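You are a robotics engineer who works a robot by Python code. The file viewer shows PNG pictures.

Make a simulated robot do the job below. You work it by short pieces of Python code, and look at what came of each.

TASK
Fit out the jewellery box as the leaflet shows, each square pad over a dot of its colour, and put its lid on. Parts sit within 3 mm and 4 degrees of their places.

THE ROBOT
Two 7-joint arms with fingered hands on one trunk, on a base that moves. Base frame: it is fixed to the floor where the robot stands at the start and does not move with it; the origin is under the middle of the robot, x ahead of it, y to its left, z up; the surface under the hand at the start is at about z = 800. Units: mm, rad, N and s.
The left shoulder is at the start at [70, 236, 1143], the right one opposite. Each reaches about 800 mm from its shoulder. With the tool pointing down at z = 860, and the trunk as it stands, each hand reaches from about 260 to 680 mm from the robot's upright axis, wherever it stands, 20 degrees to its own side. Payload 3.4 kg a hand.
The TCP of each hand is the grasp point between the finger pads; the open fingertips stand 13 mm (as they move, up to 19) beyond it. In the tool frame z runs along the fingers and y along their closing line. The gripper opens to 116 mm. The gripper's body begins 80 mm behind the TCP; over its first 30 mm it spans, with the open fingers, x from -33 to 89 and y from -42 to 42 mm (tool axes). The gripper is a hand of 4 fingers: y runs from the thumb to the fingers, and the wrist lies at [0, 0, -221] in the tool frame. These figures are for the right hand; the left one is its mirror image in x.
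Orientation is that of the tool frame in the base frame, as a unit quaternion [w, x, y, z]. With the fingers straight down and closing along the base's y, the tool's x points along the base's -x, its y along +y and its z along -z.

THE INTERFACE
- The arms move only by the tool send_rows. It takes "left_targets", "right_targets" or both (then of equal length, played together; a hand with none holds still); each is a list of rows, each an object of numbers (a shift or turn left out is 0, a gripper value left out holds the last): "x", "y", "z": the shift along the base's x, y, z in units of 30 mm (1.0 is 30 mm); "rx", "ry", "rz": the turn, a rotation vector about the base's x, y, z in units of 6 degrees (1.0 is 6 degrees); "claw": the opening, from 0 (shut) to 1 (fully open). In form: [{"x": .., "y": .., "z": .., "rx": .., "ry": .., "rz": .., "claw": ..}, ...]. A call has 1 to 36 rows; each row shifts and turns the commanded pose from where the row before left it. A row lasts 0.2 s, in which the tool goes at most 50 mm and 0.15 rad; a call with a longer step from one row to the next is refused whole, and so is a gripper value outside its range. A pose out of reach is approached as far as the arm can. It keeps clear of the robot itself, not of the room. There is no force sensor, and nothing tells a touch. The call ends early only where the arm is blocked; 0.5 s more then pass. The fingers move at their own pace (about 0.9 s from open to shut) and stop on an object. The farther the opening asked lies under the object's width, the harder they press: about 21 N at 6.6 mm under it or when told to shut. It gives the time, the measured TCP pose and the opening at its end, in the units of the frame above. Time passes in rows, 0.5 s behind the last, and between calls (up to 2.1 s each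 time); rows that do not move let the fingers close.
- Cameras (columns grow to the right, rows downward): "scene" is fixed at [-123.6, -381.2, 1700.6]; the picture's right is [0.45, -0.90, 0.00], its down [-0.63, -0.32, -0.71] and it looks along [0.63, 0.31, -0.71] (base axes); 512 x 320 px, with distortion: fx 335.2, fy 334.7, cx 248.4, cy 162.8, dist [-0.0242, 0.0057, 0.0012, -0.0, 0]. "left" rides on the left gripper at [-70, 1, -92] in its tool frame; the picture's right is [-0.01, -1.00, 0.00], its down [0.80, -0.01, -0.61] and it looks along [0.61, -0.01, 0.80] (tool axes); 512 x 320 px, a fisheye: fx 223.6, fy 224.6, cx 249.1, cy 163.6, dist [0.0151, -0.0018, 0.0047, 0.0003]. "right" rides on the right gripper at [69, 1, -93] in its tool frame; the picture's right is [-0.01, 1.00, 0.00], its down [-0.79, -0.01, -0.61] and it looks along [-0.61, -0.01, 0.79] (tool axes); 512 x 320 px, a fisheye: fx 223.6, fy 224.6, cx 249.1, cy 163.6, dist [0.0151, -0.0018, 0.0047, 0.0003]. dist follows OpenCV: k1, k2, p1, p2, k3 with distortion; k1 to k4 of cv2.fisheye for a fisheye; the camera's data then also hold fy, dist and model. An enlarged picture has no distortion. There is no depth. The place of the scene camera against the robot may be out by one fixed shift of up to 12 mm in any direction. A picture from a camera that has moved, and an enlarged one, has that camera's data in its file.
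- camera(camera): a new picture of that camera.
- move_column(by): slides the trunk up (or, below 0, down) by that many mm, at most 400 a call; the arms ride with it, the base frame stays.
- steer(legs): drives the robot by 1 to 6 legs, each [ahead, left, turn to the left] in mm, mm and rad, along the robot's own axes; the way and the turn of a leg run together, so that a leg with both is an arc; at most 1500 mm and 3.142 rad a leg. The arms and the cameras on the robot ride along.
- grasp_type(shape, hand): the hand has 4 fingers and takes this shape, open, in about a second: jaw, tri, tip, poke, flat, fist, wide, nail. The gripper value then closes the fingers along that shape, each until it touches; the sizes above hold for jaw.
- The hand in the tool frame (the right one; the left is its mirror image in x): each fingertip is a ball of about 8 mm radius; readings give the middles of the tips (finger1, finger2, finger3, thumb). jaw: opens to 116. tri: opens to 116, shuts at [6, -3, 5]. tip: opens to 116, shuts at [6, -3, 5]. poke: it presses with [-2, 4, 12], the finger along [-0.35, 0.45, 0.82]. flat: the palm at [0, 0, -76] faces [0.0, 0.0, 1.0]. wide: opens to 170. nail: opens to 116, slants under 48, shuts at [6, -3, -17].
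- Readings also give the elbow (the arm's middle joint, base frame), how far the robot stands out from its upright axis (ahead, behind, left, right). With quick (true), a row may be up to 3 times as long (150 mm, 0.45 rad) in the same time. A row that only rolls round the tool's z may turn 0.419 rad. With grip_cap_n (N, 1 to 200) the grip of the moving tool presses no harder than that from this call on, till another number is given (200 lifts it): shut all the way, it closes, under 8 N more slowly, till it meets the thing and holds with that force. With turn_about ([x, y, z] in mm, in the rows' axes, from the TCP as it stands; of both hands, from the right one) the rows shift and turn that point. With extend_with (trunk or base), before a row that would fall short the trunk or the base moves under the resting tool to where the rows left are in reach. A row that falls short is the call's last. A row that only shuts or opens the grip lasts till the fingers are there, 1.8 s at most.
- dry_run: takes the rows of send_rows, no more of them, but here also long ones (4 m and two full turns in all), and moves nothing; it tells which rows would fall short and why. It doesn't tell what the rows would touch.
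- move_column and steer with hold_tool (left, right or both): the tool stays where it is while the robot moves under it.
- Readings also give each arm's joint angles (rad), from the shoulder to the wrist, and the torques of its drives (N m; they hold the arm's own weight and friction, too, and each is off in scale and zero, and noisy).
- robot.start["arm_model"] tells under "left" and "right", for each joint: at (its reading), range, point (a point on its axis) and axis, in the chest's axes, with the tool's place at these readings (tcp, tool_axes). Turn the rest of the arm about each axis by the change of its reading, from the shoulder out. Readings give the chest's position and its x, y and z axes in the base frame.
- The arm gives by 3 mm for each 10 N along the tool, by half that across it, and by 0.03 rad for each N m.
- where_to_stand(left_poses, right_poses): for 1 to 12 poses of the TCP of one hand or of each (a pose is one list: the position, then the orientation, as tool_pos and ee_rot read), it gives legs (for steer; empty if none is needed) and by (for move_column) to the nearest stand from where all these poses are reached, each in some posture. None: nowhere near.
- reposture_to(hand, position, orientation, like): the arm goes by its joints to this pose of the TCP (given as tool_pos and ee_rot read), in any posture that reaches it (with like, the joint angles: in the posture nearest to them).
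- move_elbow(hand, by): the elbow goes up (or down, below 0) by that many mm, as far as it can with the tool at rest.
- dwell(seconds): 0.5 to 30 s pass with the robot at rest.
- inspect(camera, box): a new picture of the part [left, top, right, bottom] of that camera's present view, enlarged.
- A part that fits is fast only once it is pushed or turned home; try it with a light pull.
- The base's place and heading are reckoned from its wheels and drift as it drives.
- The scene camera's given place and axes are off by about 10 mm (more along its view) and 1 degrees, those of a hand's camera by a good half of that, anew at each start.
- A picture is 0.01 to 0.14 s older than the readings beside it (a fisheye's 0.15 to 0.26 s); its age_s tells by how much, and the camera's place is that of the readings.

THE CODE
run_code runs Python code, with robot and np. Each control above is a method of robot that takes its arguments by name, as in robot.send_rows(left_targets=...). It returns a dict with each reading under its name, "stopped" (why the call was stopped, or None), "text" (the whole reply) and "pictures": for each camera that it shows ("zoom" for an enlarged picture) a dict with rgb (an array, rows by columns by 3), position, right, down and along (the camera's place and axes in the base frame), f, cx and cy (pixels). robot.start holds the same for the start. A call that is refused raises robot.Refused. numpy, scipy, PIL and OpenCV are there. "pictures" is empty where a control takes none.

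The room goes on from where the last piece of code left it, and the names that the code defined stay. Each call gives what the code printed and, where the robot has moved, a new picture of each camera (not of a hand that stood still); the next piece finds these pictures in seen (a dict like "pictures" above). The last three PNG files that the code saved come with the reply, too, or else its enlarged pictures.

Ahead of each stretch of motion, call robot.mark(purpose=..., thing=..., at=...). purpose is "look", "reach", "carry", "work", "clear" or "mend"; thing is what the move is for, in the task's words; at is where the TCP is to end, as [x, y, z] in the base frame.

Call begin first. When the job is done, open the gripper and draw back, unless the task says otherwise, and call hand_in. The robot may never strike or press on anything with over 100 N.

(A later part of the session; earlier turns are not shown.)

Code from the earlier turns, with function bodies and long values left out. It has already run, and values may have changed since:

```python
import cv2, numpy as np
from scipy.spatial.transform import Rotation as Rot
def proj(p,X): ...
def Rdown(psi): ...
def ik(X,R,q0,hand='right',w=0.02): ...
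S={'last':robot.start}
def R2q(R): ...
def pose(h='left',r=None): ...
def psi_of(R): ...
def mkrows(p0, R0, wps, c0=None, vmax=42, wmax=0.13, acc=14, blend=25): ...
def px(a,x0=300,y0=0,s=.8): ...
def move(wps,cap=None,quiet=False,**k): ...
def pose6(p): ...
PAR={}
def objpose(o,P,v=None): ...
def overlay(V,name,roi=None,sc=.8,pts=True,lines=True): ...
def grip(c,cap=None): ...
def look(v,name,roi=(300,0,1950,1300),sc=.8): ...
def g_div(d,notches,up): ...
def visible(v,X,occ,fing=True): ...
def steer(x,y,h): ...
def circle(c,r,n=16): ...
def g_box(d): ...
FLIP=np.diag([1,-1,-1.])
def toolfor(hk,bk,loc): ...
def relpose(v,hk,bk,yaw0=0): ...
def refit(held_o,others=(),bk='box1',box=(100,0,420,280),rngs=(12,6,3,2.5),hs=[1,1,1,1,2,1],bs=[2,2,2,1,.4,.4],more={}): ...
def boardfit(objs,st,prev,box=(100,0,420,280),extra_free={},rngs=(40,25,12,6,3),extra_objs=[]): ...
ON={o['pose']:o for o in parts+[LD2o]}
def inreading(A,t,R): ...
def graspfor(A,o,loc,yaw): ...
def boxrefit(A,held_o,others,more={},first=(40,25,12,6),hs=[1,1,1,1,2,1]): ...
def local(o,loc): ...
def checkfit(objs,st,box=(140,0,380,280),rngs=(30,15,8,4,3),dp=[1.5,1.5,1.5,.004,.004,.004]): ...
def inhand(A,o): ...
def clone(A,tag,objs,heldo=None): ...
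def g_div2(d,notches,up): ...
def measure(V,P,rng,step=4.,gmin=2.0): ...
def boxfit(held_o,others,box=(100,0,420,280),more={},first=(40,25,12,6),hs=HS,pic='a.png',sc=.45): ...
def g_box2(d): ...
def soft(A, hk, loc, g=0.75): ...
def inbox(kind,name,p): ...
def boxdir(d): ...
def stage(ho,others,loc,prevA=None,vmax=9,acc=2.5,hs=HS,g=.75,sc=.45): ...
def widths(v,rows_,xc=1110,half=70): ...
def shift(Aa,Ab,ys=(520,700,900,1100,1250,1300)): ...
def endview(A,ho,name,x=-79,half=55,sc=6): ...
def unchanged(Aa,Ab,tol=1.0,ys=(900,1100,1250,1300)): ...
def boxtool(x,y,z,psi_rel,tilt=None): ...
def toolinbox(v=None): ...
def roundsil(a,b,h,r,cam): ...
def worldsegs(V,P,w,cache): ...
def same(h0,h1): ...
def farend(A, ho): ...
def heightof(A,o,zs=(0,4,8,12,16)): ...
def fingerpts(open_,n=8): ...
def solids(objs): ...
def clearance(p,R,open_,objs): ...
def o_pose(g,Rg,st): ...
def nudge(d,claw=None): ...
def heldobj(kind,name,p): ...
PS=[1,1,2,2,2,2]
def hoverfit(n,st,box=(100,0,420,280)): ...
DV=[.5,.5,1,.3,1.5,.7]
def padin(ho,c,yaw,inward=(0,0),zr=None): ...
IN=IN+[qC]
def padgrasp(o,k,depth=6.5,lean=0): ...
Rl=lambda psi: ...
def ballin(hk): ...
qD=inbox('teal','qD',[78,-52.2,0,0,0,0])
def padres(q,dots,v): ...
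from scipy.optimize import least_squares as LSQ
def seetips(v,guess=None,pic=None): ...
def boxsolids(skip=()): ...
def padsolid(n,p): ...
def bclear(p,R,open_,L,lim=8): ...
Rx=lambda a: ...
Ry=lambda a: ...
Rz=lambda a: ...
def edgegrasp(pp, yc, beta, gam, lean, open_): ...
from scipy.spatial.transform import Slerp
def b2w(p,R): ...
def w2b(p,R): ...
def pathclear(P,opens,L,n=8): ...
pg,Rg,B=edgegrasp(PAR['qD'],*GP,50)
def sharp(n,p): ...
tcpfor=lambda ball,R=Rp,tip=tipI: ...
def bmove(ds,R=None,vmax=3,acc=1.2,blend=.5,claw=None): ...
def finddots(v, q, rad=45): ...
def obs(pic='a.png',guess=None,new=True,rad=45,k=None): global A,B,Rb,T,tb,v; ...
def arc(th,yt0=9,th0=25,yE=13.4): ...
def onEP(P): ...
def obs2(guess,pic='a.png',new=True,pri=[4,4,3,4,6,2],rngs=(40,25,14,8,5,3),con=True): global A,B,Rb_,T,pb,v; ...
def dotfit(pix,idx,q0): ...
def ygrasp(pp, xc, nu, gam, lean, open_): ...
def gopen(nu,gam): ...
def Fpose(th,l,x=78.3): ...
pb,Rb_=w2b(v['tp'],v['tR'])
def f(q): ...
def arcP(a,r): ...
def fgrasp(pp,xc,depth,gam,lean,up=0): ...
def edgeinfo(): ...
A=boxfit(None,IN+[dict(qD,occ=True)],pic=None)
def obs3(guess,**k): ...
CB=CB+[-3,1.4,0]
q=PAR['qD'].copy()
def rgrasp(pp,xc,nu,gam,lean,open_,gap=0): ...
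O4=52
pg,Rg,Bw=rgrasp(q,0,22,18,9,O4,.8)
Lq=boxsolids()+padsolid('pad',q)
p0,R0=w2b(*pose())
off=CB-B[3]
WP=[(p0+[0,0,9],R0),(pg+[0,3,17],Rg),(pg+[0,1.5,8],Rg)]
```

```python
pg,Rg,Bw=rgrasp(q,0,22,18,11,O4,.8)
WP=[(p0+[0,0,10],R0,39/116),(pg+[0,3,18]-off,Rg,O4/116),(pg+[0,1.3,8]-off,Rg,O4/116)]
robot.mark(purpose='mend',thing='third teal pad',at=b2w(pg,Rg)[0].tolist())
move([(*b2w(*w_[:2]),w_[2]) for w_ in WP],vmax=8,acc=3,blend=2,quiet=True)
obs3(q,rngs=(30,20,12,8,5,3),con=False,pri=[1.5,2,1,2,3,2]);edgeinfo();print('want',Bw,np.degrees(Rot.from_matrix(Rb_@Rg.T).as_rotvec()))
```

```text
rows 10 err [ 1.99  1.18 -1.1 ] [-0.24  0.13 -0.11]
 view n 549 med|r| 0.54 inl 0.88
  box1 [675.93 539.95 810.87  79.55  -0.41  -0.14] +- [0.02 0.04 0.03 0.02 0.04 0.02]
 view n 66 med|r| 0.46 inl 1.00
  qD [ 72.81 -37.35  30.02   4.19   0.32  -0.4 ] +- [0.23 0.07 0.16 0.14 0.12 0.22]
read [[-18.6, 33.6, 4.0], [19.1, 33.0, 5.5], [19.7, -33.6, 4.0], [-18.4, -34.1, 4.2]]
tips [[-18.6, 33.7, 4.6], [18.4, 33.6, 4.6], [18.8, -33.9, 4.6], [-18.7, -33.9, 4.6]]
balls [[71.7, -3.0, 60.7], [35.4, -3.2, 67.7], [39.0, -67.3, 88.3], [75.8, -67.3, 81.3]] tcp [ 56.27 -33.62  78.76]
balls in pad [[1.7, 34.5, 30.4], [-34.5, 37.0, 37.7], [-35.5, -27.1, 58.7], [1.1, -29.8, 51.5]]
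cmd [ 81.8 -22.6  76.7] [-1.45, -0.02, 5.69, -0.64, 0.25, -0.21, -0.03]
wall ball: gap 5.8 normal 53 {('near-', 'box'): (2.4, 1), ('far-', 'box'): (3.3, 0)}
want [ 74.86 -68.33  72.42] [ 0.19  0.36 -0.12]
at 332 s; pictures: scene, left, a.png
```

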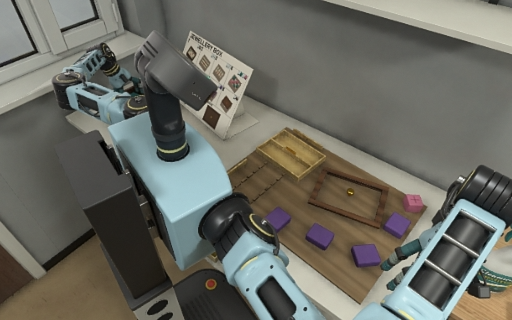

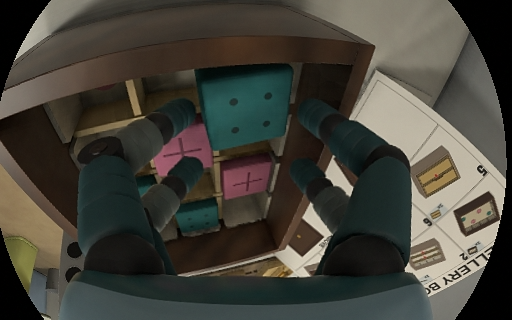

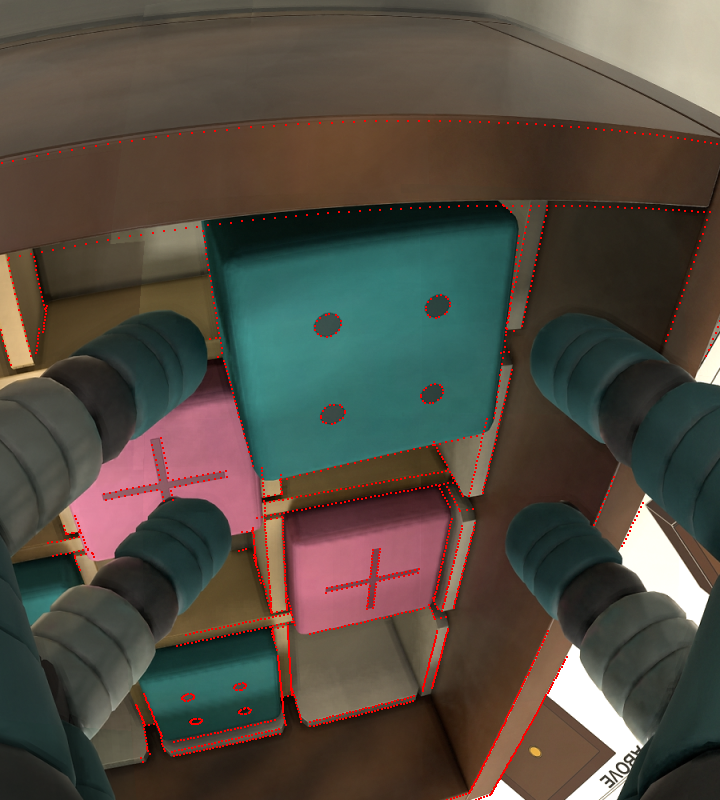

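```python
bmove([[-.9,-1.1,-4],[-1,-1.2,-10]],vmax=3,acc=1.2,blend=.5)
obs3(PAR['qD'].copy(),rngs=(20,12,8,5,3),con=False,pri=[1.5,2,1,2,3,2]);edgeinfo()
```

```text
rows 6 err [-1.9 -2.1  1.3] [0. 0. 0.]
 view n 513 med|r| 0.52 inl 0.86
  box1 [673.61 538.44 812.46  79.52  -0.43  -0.02] +- [0.02 0.04 0.03 0.02 0.04 0.02]
 view n 58 med|r| 0.48 inl 1.00
  qD [ 72.5  -37.36  30.15   4.21   0.38  -0.47] +- [0.24 0.11 0.16 0.15 0.14 0.21]
read [[-18.6, 33.6, 4.0], [19.1, 33.0, 5.5], [19.7, -33.6, 4.0], [-18.4, -34.1, 4.2]]
tips [[-18.6, 33.7, 4.6], [18.4, 33.6, 4.6], [18.8, -33.9, 4.6], [-18.6, -33.9, 4.6]]
balls [[70.1, -4.6, 50.5], [33.8, -4.8, 57.4], [37.3, -68.9, 78.1], [74.1, -68.9, 71.1]] tcp [ 54.61 -35.26  68.57]
balls in pad [[0.2, 32.9, 20.1], [-36.0, 35.5, 27.3], [-37.0, -28.6, 48.4], [-0.4, -31.3, 41.2]]
cmd [ 81.8 -22.6  76.7] [-1.8, 0.49, 5.86, -0.14, 0.23, -0.16, -0.03]
wall ball: gap 1.0 normal 16 {('near-', 'box'): (-0.9, 4), ('far-', 'box'): (0.1, 2)}
at 333 s; pictures: scene, left, a.png
```

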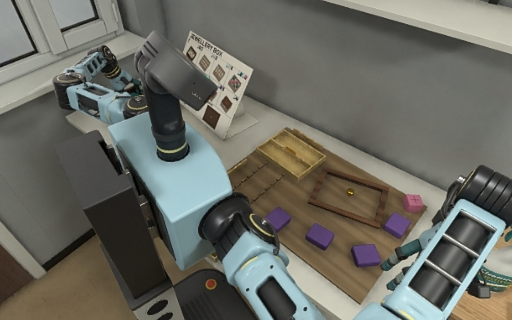

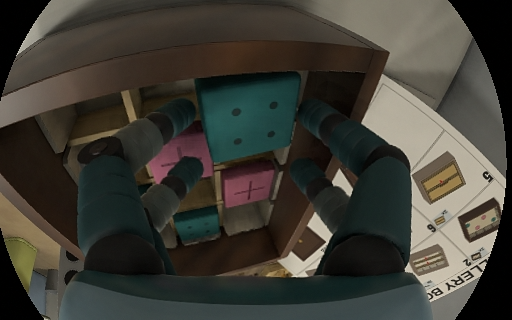

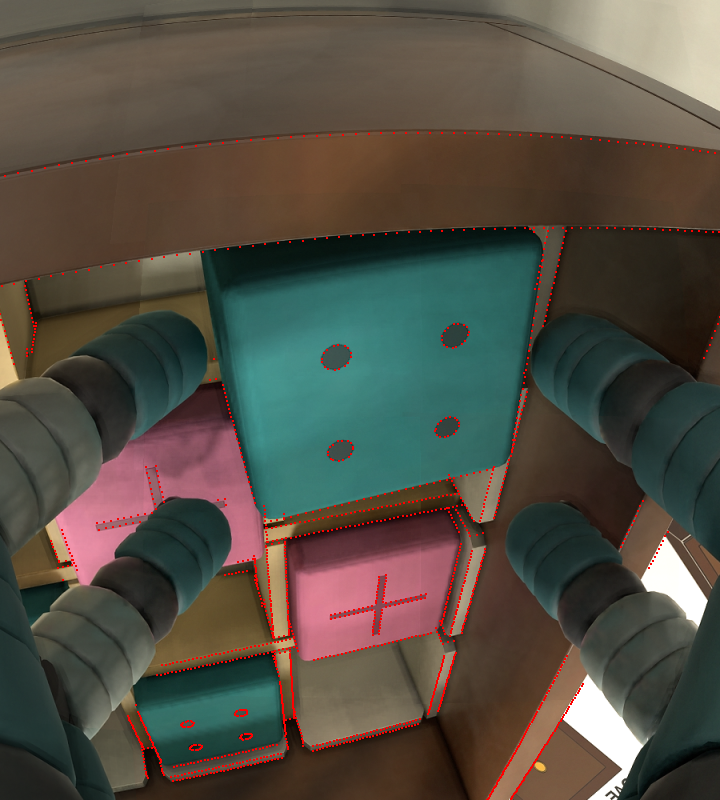

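```python
grip(41/116,cap=10)
S['last']=robot.dwell(seconds=.5)
obs3(PAR['qD'].copy(),rngs=(30,20,12,8,5,3),con=False,pri=[1.5,2,1,2,3,2]);edgeinfo()
```

```text
grip 39.6 [[-18.9, 30.5, 5.5], [19.2, 18.9, 3.0], [19.0, -19.2, 3.6], [-19.4, -29.7, 3.8]] [718.8 587.4 880.3]
 view n 466 med|r| 0.54 inl 0.87
  box1 [674.47 539.67 811.98  79.52  -0.38  -0.02] +- [0.02 0.04 0.03 0.02 0.04 0.02]
 view n 51 med|r| 0.48 inl 0.94
  qD [ 72.26 -37.28  30.52   4.26  -1.72  -0.01] +- [0.25 0.24 0.19 0.19 0.26 0.21]
read [[-19.4, 30.5, 4.5], [19.4, 25.8, 4.8], [18.8, -26.2, 3.8], [-19.4, -29.7, 5.5]]
tips [[-18.7, 31.1, 4.6], [19.0, 24.5, 4.6], [19.1, -25.1, 4.6], [-18.4, -31.8, 4.6]]
balls [[70.7, -7.0, 51.1], [34.1, -13.3, 60.0], [36.9, -60.5, 75.1], [74.2, -66.8, 70.3]] tcp [ 54.99 -35.17  68.28]
balls in pad [[0.7, 29.6, 21.4], [-36.3, 25.9, 30.3], [-37.0, -21.8, 44.0], [-0.3, -30.8, 38.8]]
cmd [ 81.8 -22.6  76.7] [-1.9, 0.12, 5.52, -0.23, 0.2, -0.1, 0.02]
wall ball: gap 0.1 normal 4 {('near-', 'box'): (-0.9, 4), ('far-', 'box'): (0.1, 2)}
at 335 s; pictures: scene, left, a.png
```

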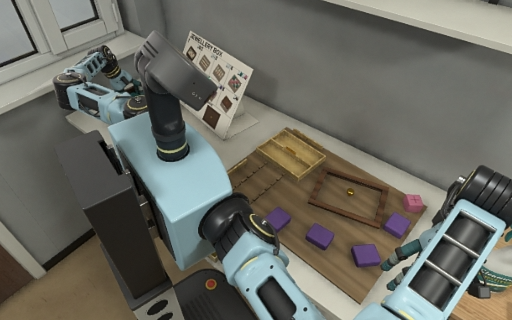

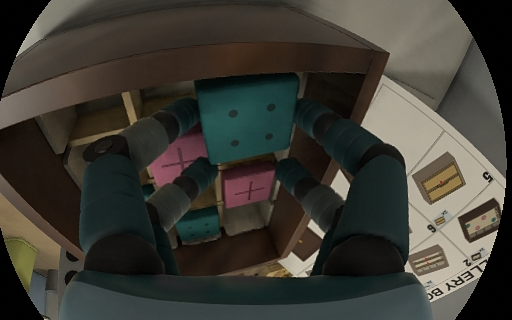

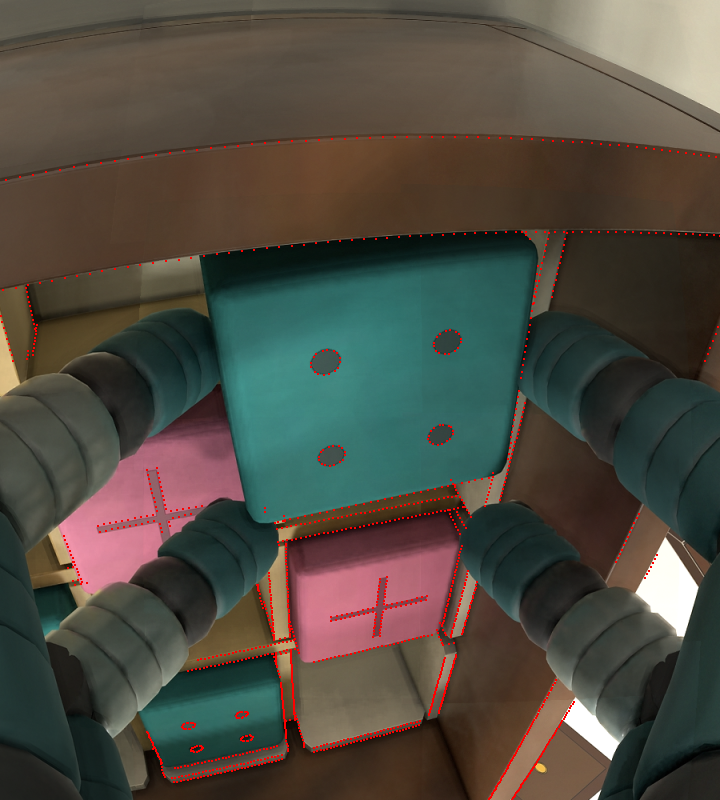

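```python
t,R=pose6(PAR['qD']);Fh=Rb_@FLIP;e=Rot.from_matrix(Fh.T@R).as_euler('ZYX',degrees=True)
hD=heldobj('teal','hD',np.r_[Fh.T@(t-pb),e[0],e[2],e[1]]);print(PAR['hD'])
def toolb(hk,loc):
    tl,Rl=pose6(loc);th,Rh=pose6(PAR[hk]);F=Rl@Rh.T;return tl-F@th,F@FLIP
def Fr(th,zo,x=78.1,pitch=0,frac=.45):
    s,c=np.sin(np.radians(-th)),np.cos(np.radians(th));zi=zo-39.4*s
    yo_min=-72.5;yi_max=-28.9-(3+(30-zi)*s)/c;slack=yi_max-(yo_min+39.4*c)
    yo=yo_min+frac*slack;return np.array([x,yo+19.7*c-3*s,zo-19.7*s-3*c,0,th,pitch]),slack,zi
for th,zo,pit in [(-18,42,0),(-20,43.5,0),(-20,43.5,2),(-22,44,2),(-20,45,2)]:
    pp,sl,zi=Fr(th,zo,pitch=pit);p_,R_=toolb('hD',pp)
    print(th,zo,pit,'slack %.1f zi %.1f'%(sl,zi),pp[:3],bclear(p_,R_,[46.5,35],boxsolids(),5),'| 51:',bclear(p_,R_,51,boxsolids(),5))
```

```text
[ -23.93   -8.48  -32.91 -179.28   15.88  -11.39]
-18 42 0 slack 2.9 zi 29.8 [ 78.1  -53.38  33.06] {('near-', 'box'): (1.2, 0), ('near+', 'box'): (2.1, 17), ('far+', 'qB'): (4.1, 0)} | 51: {('near-', 'box'): (-0.7, 0), ('far-', 'box'): (3.9, 0), ('near+', 'box'): (2.1, 17), ('far+', 'qB'): (-0.4, 0)}
-20 43.5 0 slack 3.4 zi 30.0 [ 78.1  -53.49  33.94] {('near-', 'box'): (2.7, 0), ('near+', 'box'): (1.6, 17), ('far+', 'qB'): (3.7, 0)} | 51: {('near-', 'box'): (0.9, 0), ('near+', 'box'): (1.6, 17), ('far+', 'qB'): (-1.0, 0)}
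-20 43.5 2 slack 3.4 zi 30.0 [ 78.1  -53.49  33.94] {('near-', 'box'): (2.7, 0), ('near+', 'box'): (-0.3, 17), ('far+', 'qB'): (5.0, 0)} | 51: {('near-', 'box'): (0.9, 0), ('near+', 'box'): (-0.4, 17), ('far+', 'qB'): (0.3, 0)}
-22 44 2 slack 3.5 zi 29.2 [ 78.1  -53.77  33.84] {('near-', 'box'): (4.1, 0), ('near+', 'box'): (-0.9, 18), ('far+', 'qB'): (3.6, 0)} | 51: {('near-', 'box'): (2.3, 0), ('near+', 'box'): (-1.0, 18), ('far+', 'qB'): (-1.3, 0)}
-20 45 2 slack 3.9 zi 31.5 [ 78.1  -53.24  35.44] {('near-', 'box'): (3.0, 0), ('near+', 'box'): (0.0, 17)} | 51: {('near-', 'box'): (1.1, 0), ('near+', 'box'): (-0.0, 17), ('far+', 'qB'): (1.8, 0)}
at 335 s; pictures: none, as the robot has not moved
```

```python
FP,sl,zi=Fr(-19,44,x=78.0);print(FP,sl,zi)
WP=[toolb('hD',[73.5,-37.8,35,3,-4,0]),toolb('hD',[76.8,-43,40,.5,-14,0]),toolb('hD',FP+[-.3,.8,5,0,0,0])]
print(pathclear([(pb,Rb_)]+WP,[[46.5,35]]*4,boxsolids()))
robot.mark(purpose='mend',thing='third teal pad',at=b2w(*toolb('hD',FP))[0].tolist())
move([b2w(*w_) for w_ in WP],vmax=5,acc=2,wmax=.06,blend=1.5,quiet=True)
def obsh(guess,**k):
    global A
    obs2(guess,rngs=(30,20,12,8,5,3),con=False,pri=[1.5,2,2,2,3,3],**k);overlay(A,'a.png',roi=(650,230,1550,1230),sc=.8)
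    t,R=pose6(PAR['qD']);Fh=Rb_@FLIP;e=Rot.from_matrix(Fh.T@R).as_euler('ZYX',degrees=True);print('in hand',np.r_[Fh.T@(t-pb),e[0],e[2],e[1]])
    print('rounding centres inner',[np.round(t+R@[x,19.7,3],1) for x in (-19.7,19.7)],'outer',[np.round(t+R@[x,-19.7,3],1) for x in (-19.7,19.7)])
    return np.r_[Fh.T@(t-pb),e[0],e[2],e[1]]
h=obsh(FP+[-.3,.8,5,0,0,0])
```

```text
[ 78.   -53.24  34.75   0.   -19.     0.  ] 3.5774697037404763 31.172614714388025
{('near-', 'box'): (1.7, 4), ('far-', 'box'): (6.9, 4), ('near+', 'box'): (3.5, 15)}
rows 7 err [-2.06 -0.45  0.06] [ 0.01 -0.27  0.48]
 view n 402 med|r| 0.61 inl 0.93
  box1 [674.02 539.86 811.88  79.72  -0.6   -0.02] +- [0.03 0.06 0.04 0.03 0.05 0.02]
 view n 51 med|r| 0.34 inl 0.92
  qD [ 77.06 -51.66  39.61   0.51 -20.48  -0.41] +- [0.23 0.25 0.13 0.18 0.26 0.19]
read [[-19.4, 30.5, 4.5], [18.9, 25.7, 3.9], [18.8, -26.2, 3.8], [-18.5, -28.5, 5.2]]
tips [[-16.8, 32.4, 4.6], [18.8, 25.4, 4.6], [18.9, -26.1, 4.6], [-56.1, -1.5, -99.2]]
balls [[75.4, -15.1, 49.9], [40.5, -16.6, 59.4], [40.0, -58.7, 89.0], [133.9, 10.8, 146.8]] tcp [ 59.6  -37.02  74.81]
balls in pad [[-1.2, 30.7, 22.5], [-36.1, 26.1, 31.2], [-36.8, -23.7, 44.2], [58.1, 20.7, 121.7]]
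in hand [ -24.28   -8.38  -33.14 -179.3    14.45  -11.81]
rounding centres inner [array([ 57.2, -32.3,  35.4]), array([ 96.6, -32. ,  35.7])] outer [array([ 57.4, -69.2,  49.2]), array([ 96.8, -68.9,  49.5])]
at 337 s; pictures: scene, left, a.png
```

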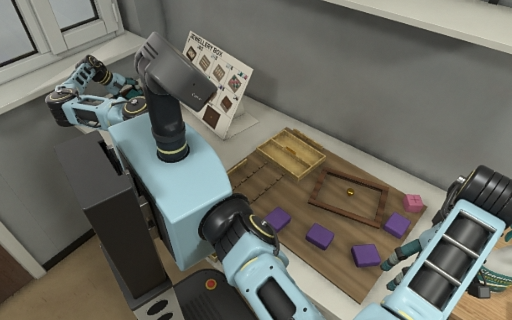

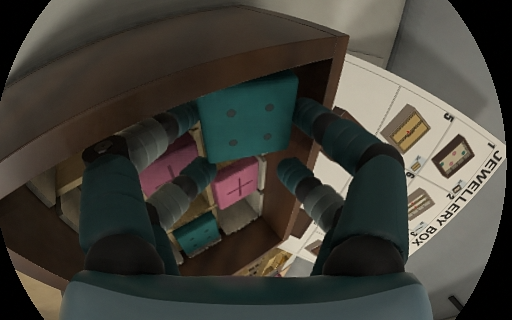

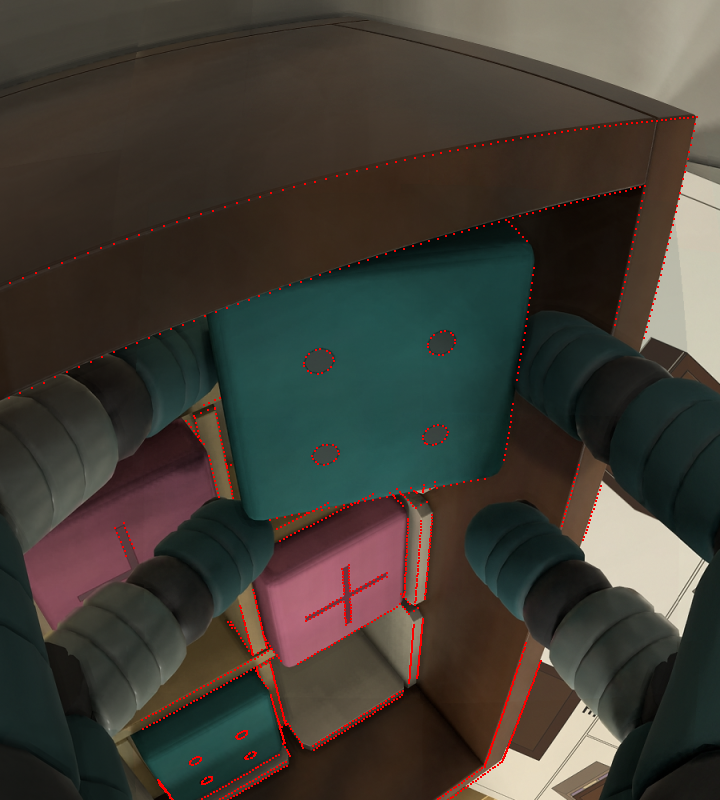

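```python
bmove([[.9,-1.7,-1.2],[.9,-1.8,-5.4]],vmax=1.8,acc=.9,blend=.4)
h=obsh([77.9,-53.4,34.3,.5,-20.5,-.4]);print(bclear(pb,Rb_,[46.5,35],boxsolids(),5),bclear(pb,Rb_,51,boxsolids(),5))
```

```text
rows 5 err [ 2.57 -0.06 -1.4 ] [0. 0. 0.]
 view n 395 med|r| 0.59 inl 0.91
  box1 [675.51 539.09 810.77  79.7   -0.46   0.02] +- [0.03 0.06 0.04 0.03 0.05 0.02]
 view n 50 med|r| 0.38 inl 1.00
  qD [ 78.25 -55.07  33.75   0.63 -21.05  -0.15] +- [0.31 0.28 0.16 0.2  0.28 0.21]
read [[-19.4, 30.5, 4.5], [19.2, 25.6, 5.2], [19.0, -27.5, 5.2], [-19.1, -29.9, 5.1]]
tips [[-26.4, 23.7, 4.6], [18.8, 26.2, 4.6], [18.6, -26.7, 4.6], [-18.4, -31.9, 4.6]]
balls [[86.6, -25.8, 47.8], [42.3, -18.5, 53.3], [42.0, -61.7, 83.8], [78.3, -70.3, 81.1]] tcp [ 61.34 -39.5   69.24]
balls in pad [[8.7, 22.1, 23.6], [-35.5, 27.5, 31.6], [-36.2, -23.8, 44.5], [-0.0, -31.3, 38.7]]
in hand [ -23.85   -7.88  -34.   -179.04   13.96  -11.62]
rounding centres inner [array([ 58.3, -35.8,  29.4]), array([ 97.7, -35.4,  29.5])] outer [array([ 58.7, -72.6,  43.6]), array([ 98.1, -72.2,  43.7])]
{('near-', 'box'): (1.6, 0), ('near+', 'box'): (2.1, 17), ('far+', 'qB'): (4.5, 0)} {('near-', 'box'): (-0.3, 0), ('far-', 'box'): (4.3, 0), ('near+', 'box'): (2.0, 17), ('far+', 'qB'): (-0.1, 0)}
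at 339 s; pictures: scene, left, a.png
```

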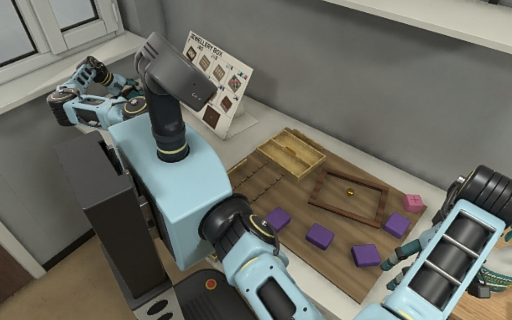

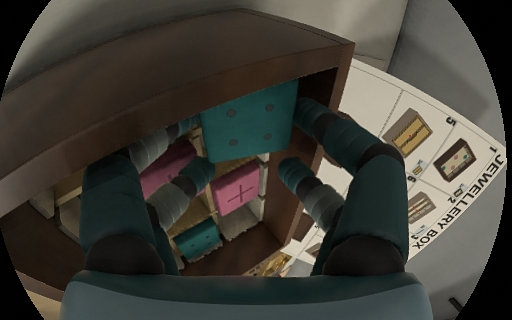

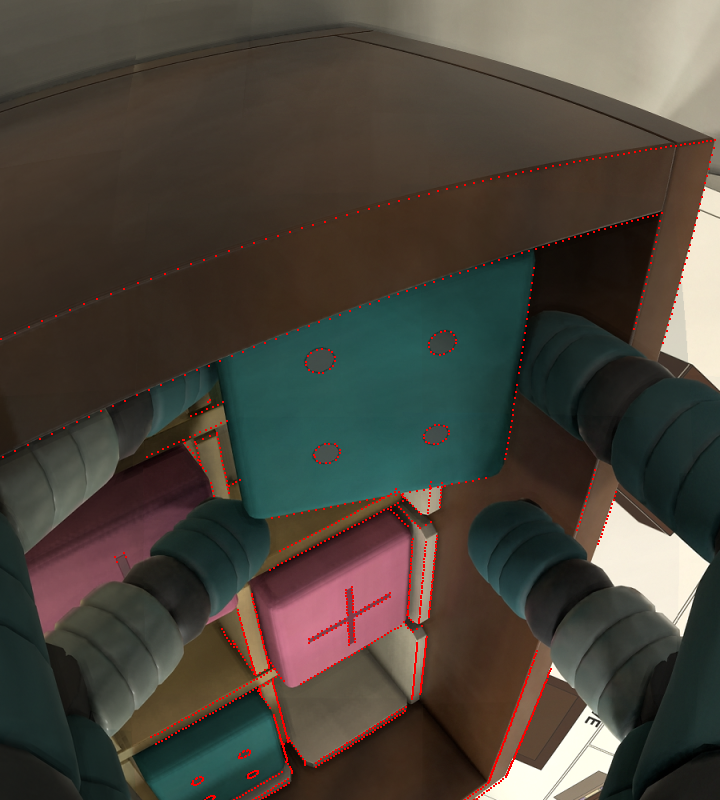

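```python
bmove([[-.1,.9,-1.3]],vmax=1,acc=.8,blend=.2)
h=obsh([78.2,-54,32.5,.6,-21,-.2])
```

```text
rows 2 err [-0.4   1.34  0.7 ] [0. 0. 0.]
 view n 410 med|r| 0.63 inl 0.89
  box1 [675.7  539.84 811.45  79.65  -0.47  -0.01] +- [0.03 0.06 0.05 0.03 0.05 0.02]
 view n 50 med|r| 0.24 inl 0.98
  qD [ 78.01 -53.55  32.72  -0.09 -21.7    0.82] +- [0.31 0.27 0.16 0.19 0.27 0.22]
read [[-19.4, 30.5, 4.5], [19.2, 25.6, 5.2], [19.0, -27.5, 5.2], [-19.1, -29.9, 5.1]]
tips [[-23.8, 25.9, 4.6], [18.7, 26.3, 4.6], [18.6, -26.8, 4.6], [-18.3, -31.6, 4.6]]
balls [[84.5, -22.1, 45.7], [42.7, -16.8, 52.0], [42.5, -60.2, 82.5], [78.6, -68.5, 79.6]] tcp [ 61.79 -37.87  67.93]
balls in pad [[6.2, 24.4, 23.7], [-35.6, 27.2, 31.0], [-36.3, -24.4, 43.3], [-0.0, -31.2, 38.1]]
in hand [ -23.16   -7.61  -33.98 -179.13   13.33  -10.41]
rounding centres inner [array([ 58.3, -34.1,  28.5]), array([ 97.7, -34.2,  27.9])] outer [array([ 58.4, -70.7,  43.1]), array([ 97.8, -70.8,  42.5])]
at 340 s; pictures: scene, a.png
```

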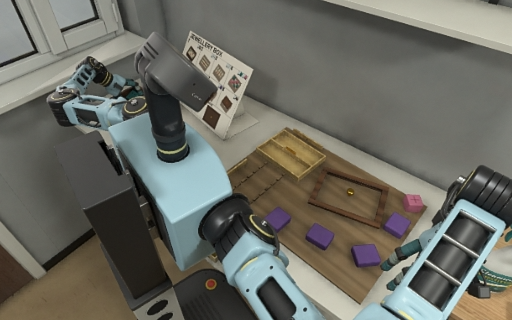

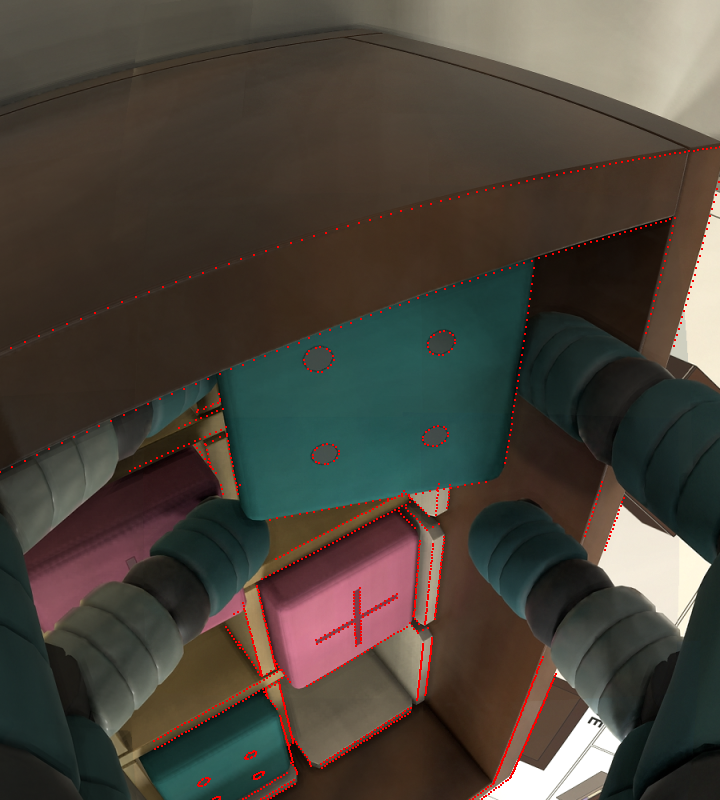

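```python
grip(51/116)
S['last']=robot.dwell(seconds=1.0);print(S['last']['left_fingertips'])
A=boxfit(None,IN+[dict(qD,occ=True)],pic=None);v=A['v'];look(v,'a.png',roi=(650,230,1550,1230),sc=.8)
```

```text
grip 50.4 [[-18.7, 33.9, 5.3], [19.6, 32.7, 3.9], [19.1, -32.8, 4.3], [-18.6, -34.0, 5.0]] [722.8 593.8 882. ]
[[-18.7, 33.9, 5.3], [18.4, 33.2, 4.9], [19.1, -32.8, 4.3], [-18.6, -34.0, 5.0]]
 view n 465 med|r| 0.56 inl 0.90
  box1 [674.24 538.12 811.82  79.71  -0.58  -0.01] +- [0.03 0.06 0.04 0.03 0.04 0.02]
at 342 s; pictures: scene, left, a.png
```

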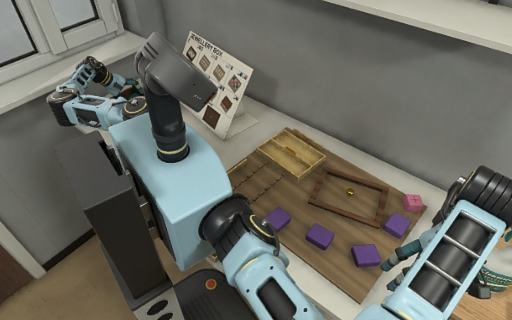

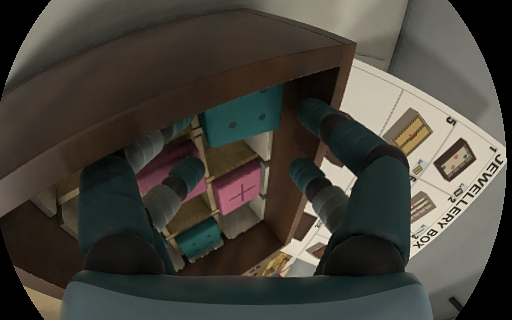

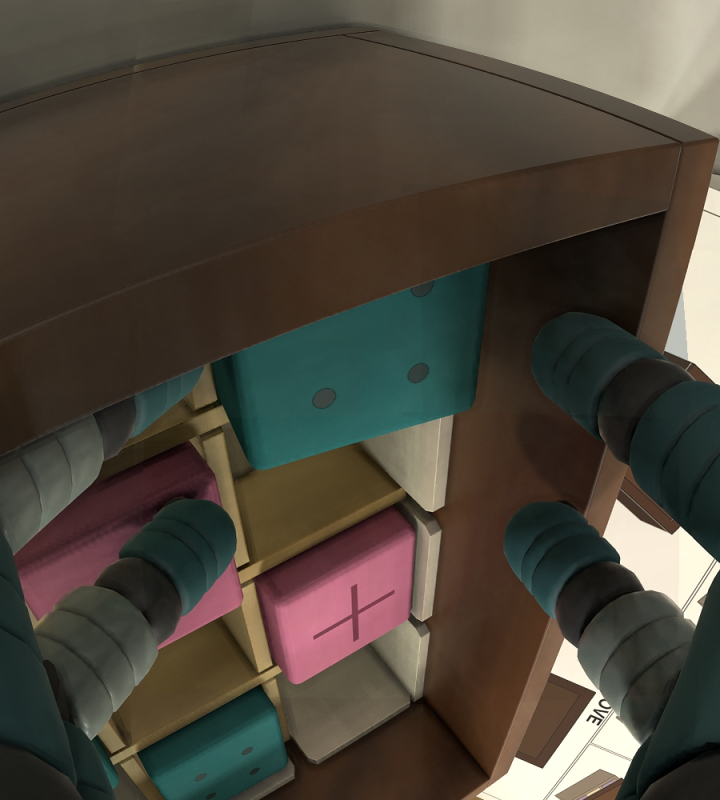

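```python
A=boxfit(None,IN+[dict(qD,occ=True)],pic=None);v=A['v']
tb,Rb=pose6(PAR['box1']);pix=px([[323.5,398],[418,372.5],[422,286]],650,230,.8);D=np.array([[8.74*a,8.74*b,41] for a,b in [(-1,1),(-1,-1),(1,-1)]]);q0=np.array([78,-53,22,0,-14,0.])
def f(q):
    t,R=pose6(q);return np.r_[(proj(v,(D@R.T+t)@Rb.T+tb)-pix).ravel()/[1,1,1,1,3,6],(q-q0)/[.7,3,10,1,8,1.5]]
r=LSQ(f,q0);print(r.x,r.fun[:6])
obs2(r.x,new=False,rngs=(14,8,5,3),con=False,pri=[.7,2,3,1,3,1.5]);overlay(A,'a.png',roi=(650,230,1550,1230),sc=.8)
t,R=pose6(PAR['qD']);print('rounding centres inner',t+R@[0,19.7,3],'outer',t+R@[0,-19.7,3],'top inner',t+R@[0,19.7,38],'top outer',t+R@[0,-19.7,38],'E in pad',R.T@(np.array([78,-28.9,30])-t))
```

```text
view n 463 med|r| 0.56 inl 0.89
  box1 [674.25 538.11 811.81  79.71  -0.58  -0.  ] +- [0.03 0.06 0.04 0.03 0.04 0.02]
[ 78.19 -54.07  18.96   0.01 -11.14   0.38] [ 0.15 -0.06 -0.1   0.14 -0.2  -0.15]
 view n 42 med|r| 0.31 inl 0.93
  qD [ 78.67 -53.9   18.88  -0.05 -10.91  -0.36] +- [0.32 0.18 0.2  0.29 0.22 0.3 ]
read [[-18.7, 33.9, 5.3], [18.4, 33.2, 4.9], [19.1, -32.8, 4.3], [-18.6, -34.0, 5.0]]
tips [[-18.9, 30.2, 4.6], [18.6, 32.6, 4.6], [18.7, -33.5, 4.6], [-18.9, -33.9, 4.6]]
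balls [[79.7, -18.2, 45.5], [42.9, -11.8, 49.9], [42.3, -66.0, 87.8], [79.1, -70.8, 82.2]] tcp [ 61.77 -38.13  69.4 ]
balls in pad [[1.2, 30.0, 32.8], [-35.6, 35.4, 38.6], [-35.9, -25.0, 65.6], [0.8, -28.5, 59.0]]
rounding centres inner [ 78.69 -33.99  18.1 ] outer [ 78.61 -72.67  25.56] top inner [ 78.48 -27.36  52.47] top outer [ 78.4  -66.05  59.92] E in pad [-0.62 22.44 15.65]
at 342 s; pictures: a.png
```

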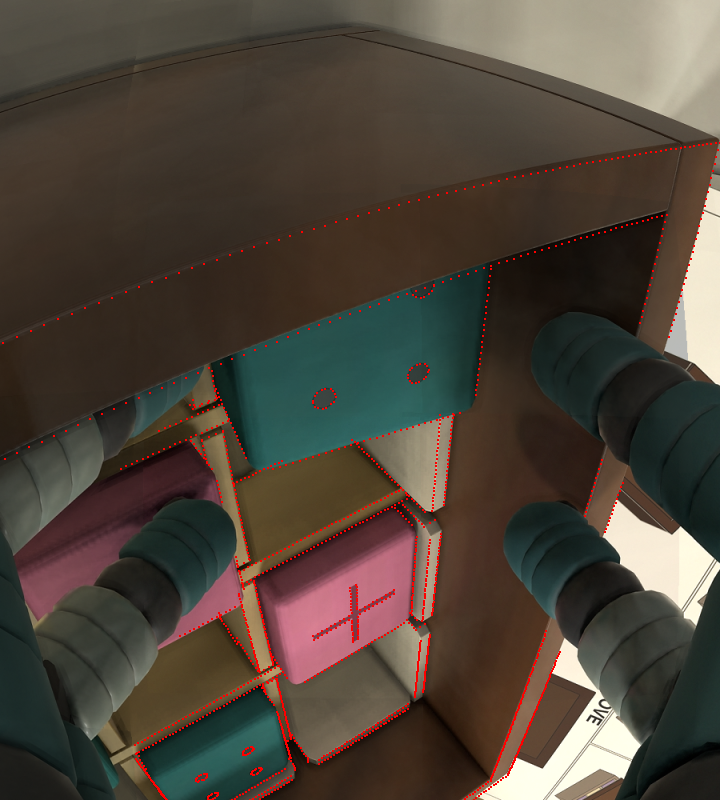

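```python
print(pb+Rb_@[-18.7,33.7,4.6],pb+Rb_@[-18.7,25.6,4.6],pb+Rb_@[-18.7,-25.6,4.6])
grip(35/116,cap=5)
grip(48/116,cap=12)
S['last']=robot.dwell(seconds=.5)
A=boxfit(None,IN+[dict(qD,occ=True)],pic=None);v=A['v'];look(v,'a.png',roi=(650,230,1550,1230),sc=.8)
```

```text
[ 79.5  -15.33  43.47] [ 79.43 -21.96  48.12] [ 79.   -63.89  77.49]
grip 33.2 [[-19.2, 23.4, 4.0], [19.0, 21.3, 3.5], [18.8, -22.9, 4.1], [-18.1, -22.7, 4.1]] [722.2 593.  880.8]
grip 47.9 [[-19.1, 31.7, 5.1], [19.1, 31.5, 3.6], [19.4, -32.6, 4.4], [-18.7, -33.2, 4.2]] [722.3 593.  881.1]
 view n 462 med|r| 0.61 inl 0.90
  box1 [674.98 537.59 811.95  79.59  -0.43   0.22] +- [0.03 0.06 0.04 0.03 0.04 0.02]
at 344 s; pictures: scene, a.png
```

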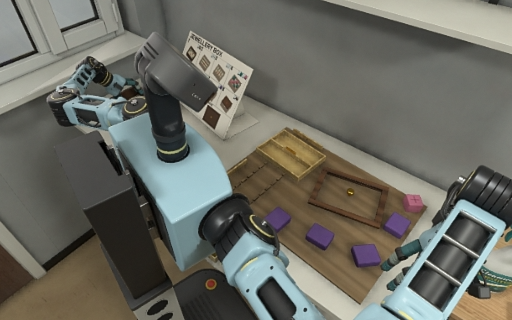

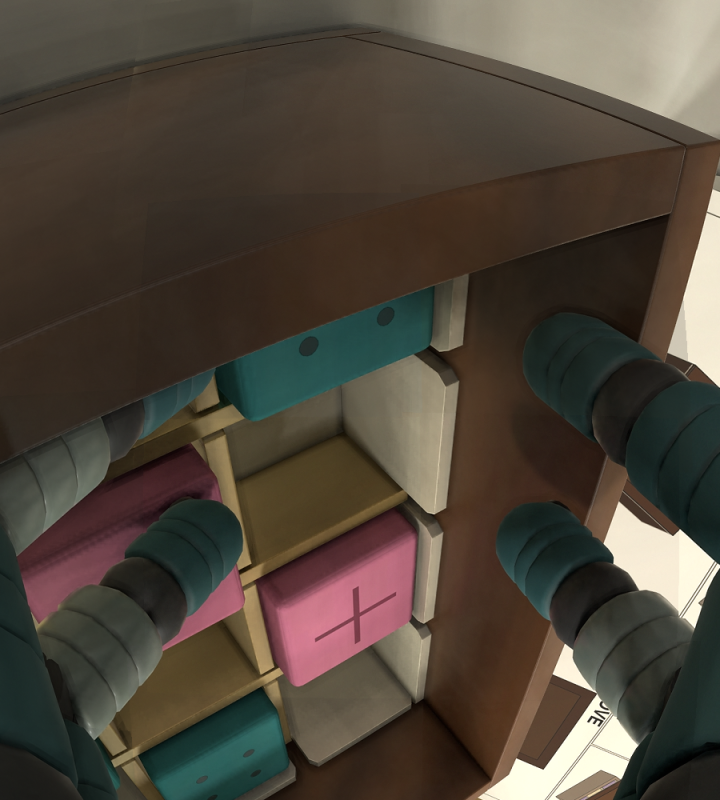

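```python
p0,R0=w2b(*pose());Rl=Rdown(180)
WP=[(p0+[-4,3,20],R0),(p0+[-14,12,48],Slerp([0,1],Rot.from_matrix([R0,Rl]))(.4).as_matrix()),(np.array([10,5,135.]),Rl)]
print(pathclear([(p0,R0)]+WP,[48]*4,boxsolids()))
robot.mark(purpose='clear',thing='third teal pad',at=b2w(*WP[-1])[0].tolist())
move([(*b2w(*w_),c_/116) for w_,c_ in zip(WP,(48,48,55))],vmax=20,acc=5,wmax=.12,blend=6,quiet=True)
PAR['qD']=np.array([78,-52.2,0,0,0,0.])
A=boxfit(None,IN+[qD],more={'qD':PS,'qB':PS,'qE':PS,'LDa':DV,'SDa':DV,'LDb':DV},sc=.55)
```

```text
{('near-', 'box'): (2.5, 0), ('far-', 'box'): (7.0, 0), ('near+', 'box'): (1.4, 17), ('near+', 'LDa'): (7.5, 0), ('far+', 'qB'): (0.1, 0)}
rows 10 err [-0.37  0.86  0.73] [ 0.01 -0.16 -0.3 ]
 view n 1142 med|r| 0.35 inl 0.91
  box1 [673.54 537.98 813.38  79.59   0.04   0.18] +- [0.03 0.03 0.04 0.01 0.05 0.03]
  qD [ 78.06 -51.75   0.93   0.65   0.    -0.11] +- [0.23 0.28 0.36 0.23 0.45 0.36]
  qB [25.38  0.94  0.79  0.07  0.22 -0.24] +- [0.25 0.21 0.39 0.23 0.33 0.4 ]
  qE [-26.31 -51.65   0.4   -0.33   0.52   0.26] +- [0.81 0.51 1.03 0.71 0.89 0.64]
  LDa [ -0.35 -26.27  -0.01   0.01  -1.09   0.09] +- [0.1  0.15 0.22 0.05 0.29 0.14]
  SDa [51.74  0.24 -0.12 90.05 -0.26  0.46] +- [0.2  0.09 0.26 0.11 0.42 0.61]
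  LDb [-0.22 26.46  0.18 -0.03  0.22 -0.07] +- [0.09 0.12 0.2  0.04 0.23 0.13]
at 347 s; pictures: scene, left, a.png
```

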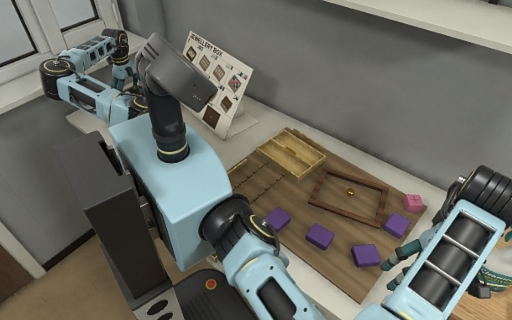

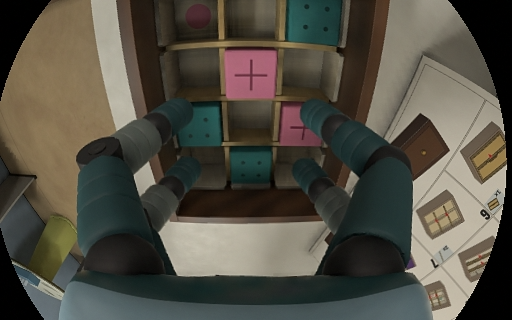

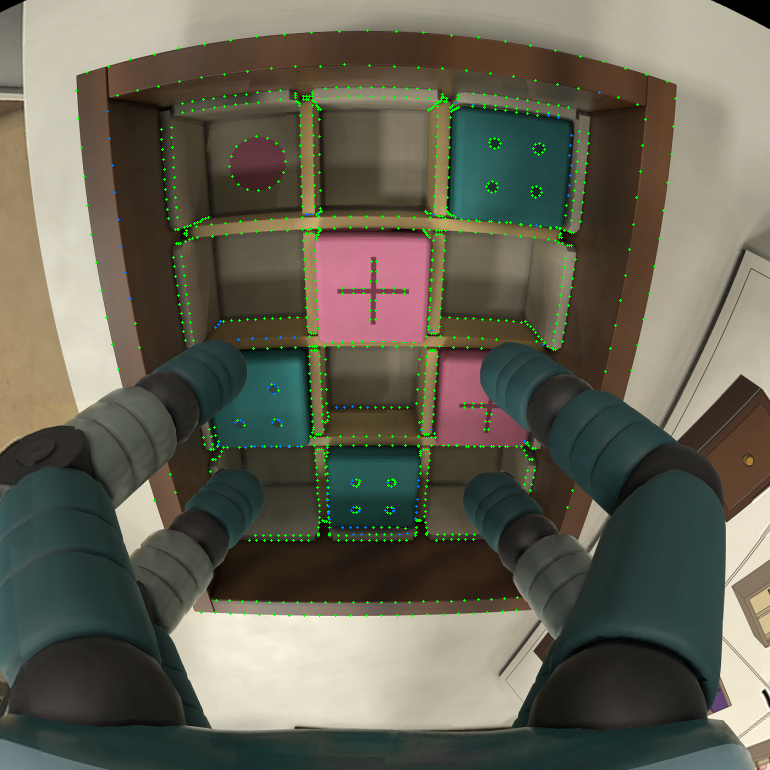

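```python
PAR['qD']=np.array([78.06,-52,0,0.3,0,0]);IN.append(qD)
for k_ in ('qB','qE'): PAR[k_][2]=0;PAR[k_][4:]=0
PAR['LDa'][4]=0
RL=Ry(-4)@Rx(-5)@Rdown(90)
def cgrasp(o,k,depth=5.6):
    t,R=objpose(o,PAR);Rg=R@Rz(90*k)@RL;return t+[0,0,41-depth]-Rg@np.array([18.8,0,4.7]),Rg
for k in range(4):
    g,Rg=cgrasp(ON['pF'],k);print(k,round(psi_of(Rg)),clearance(g,Rg,55,[o for n,o in ON.items() if n!='pF']))
for th,zo in [(-21,42.5),(-23,42.5)]:
    s,c=np.sin(np.radians(-th)),np.cos(np.radians(th));zi=zo-39.4*s;xo_max=98.5;xi_min=54.3+(3+(30-zi)*s)/c;slack=xo_max-39.4*c-xi_min;xo=xo_max-.45*slack
    pp=np.array([xo-19.7*c+3*s,52.2,zo-19.7*s-3*c,0,0,th]);t,R=pose6(pp);Rg=R@RL;p_=t+R@[0,0,35.4]-Rg@np.array([18.8,0,4.7])
    print(th,'slack %.1f'%slack,pp,bclear(p_,Rg,[38,45.4],boxsolids()),'| 51:',bclear(p_,Rg,51,boxsolids()))
print(robot.dry_run(left_targets=mkrows(*pose(),[b2w(p_,Rg)]))['text'][:120])
g,Rg=cgrasp(ON['pF'],1)
print(robot.where_to_stand(left_poses=[list(map(float,np.r_[g,R2q(Rg)]))])['text'][:300]);look(v,'a.png',sc=.1)
```

```text
0 23 {}
1 113 {}
2 203 {}
3 293 {}
-21 slack 3.6 [ 79.57  52.2   32.64   0.     0.   -21.  ] {('near+', 'box'): (6.6, 2), ('far+', 'box'): (2.1, 2)} | 51: {('near+', 'box'): (1.5, 1), ('far+', 'box'): (0.0, 1), ('near-', 'qB'): (5.7, 0)}
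-23 slack 3.4 [ 79.99  52.2   32.04   0.     0.   -23.  ] {('far+', 'box'): (3.5, 2), ('near-', 'qB'): (6.5, 0)} | 51: {('near+', 'box'): (3.0, 1), ('far+', 'box'): (1.4, 1), ('near-', 'qB'): (3.5, 0)}
every row is in reach
left fingertips at the last pose, as now bent (base frame): [[676.0, 635.0, 897.0], [639.0, 644.0,
legs: [[75.0, -375.0, 0.0], [0.0, 0.0, -0.524]]
by: 0.0
at 347 s; pictures: scene, a.png
```

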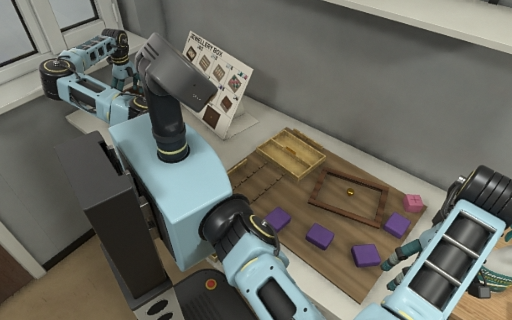

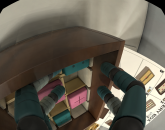

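```python
def ikw(p,R,base,q0):
    h=base[2];Rh=Rz(h);X=Rh.T@(np.array(p)-[base[0],base[1],0])-[4,0,1142];return ik(X,Rh.T@R,np.array(q0,float),hand='left')
q0=[1.4,.8,-1.5,1.2,-1.7,1.5,-.5]
for base in [(205,-105,-80),(212,-70,-78),(225,-2,-76)]:
    print(base,[ (np.round(q_,2).tolist(),round(e_,1)) for q_,e_ in [ikw(g+[0,0,dz],Rg,base,q0) for dz in (0,70)]])
```

```text
(205, -105, -80) [([1.38, 1.03, -1.52, 1.23, -1.73, 1.39, -1.13], np.float64(0.0)), ([1.5, 1.05, -1.47, 1.26, -1.71, 1.55, -1.14], np.float64(0.0))]
(212, -70, -78) [([1.4, 0.8, -1.52, 0.96, -1.73, 1.39, -1.2], np.float64(0.0)), ([1.52, 0.82, -1.49, 1.01, -1.72, 1.54, -1.2], np.float64(0.0))]
(225, -2, -76) [([1.46, 0.28, -1.76, 0.2, -1.46, 1.3, -1.49], np.float64(13.8)), ([1.57, 0.28, -1.66, 0.2, -1.56, 1.44, -1.5], np.float64(10.8))]
at 347 s; pictures: none, as the robot has not moved
```

```python
robot.mark(purpose='reach',thing='third pink pad',at=g.tolist())
move([(np.array([640,480,975.]),Rdown(245)),(np.array([612,408,985.]),Rdown(215))],quiet=True)
steer(211,-78,-78)
A=boardfit(list(ON.values()),'st7','st6',box=(60,0,460,300));overlay(A,'a.png',roi=(150,0,2100,1450),sc=.5,lines=False);VT3=A
```

```text
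rows 8 err [ 1.1 -1.4 -1.1] [ 0.25 -0.04  0.02]
leg [ 68.01 -74.88  -0.9 ]
left pos [ 748.  -153.8  982.4] psi 161.70 tilt [0.24 0.08] grip 53.8 stopped None
  q [1.3, 2.48, -1.265, 2.246, -1.323, 1.543, -0.702] elbow [609.2, 117.8, 1207.1] base [214.7, -73.4, -1.39] chest z 1143.7 t 352.0
 view n 660 med|r| 0.35 inl 0.94
  st7 [-1.45  0.7  -0.3 ] +- [0.1  0.09 0.01]
  dp_90 [ 0.    0.    0.43  0.04 -0.02  0.  ] +- [0.   0.   0.08 0.02 0.03 0.  ]
at 352 s; pictures: scene, right, left, a.png
```

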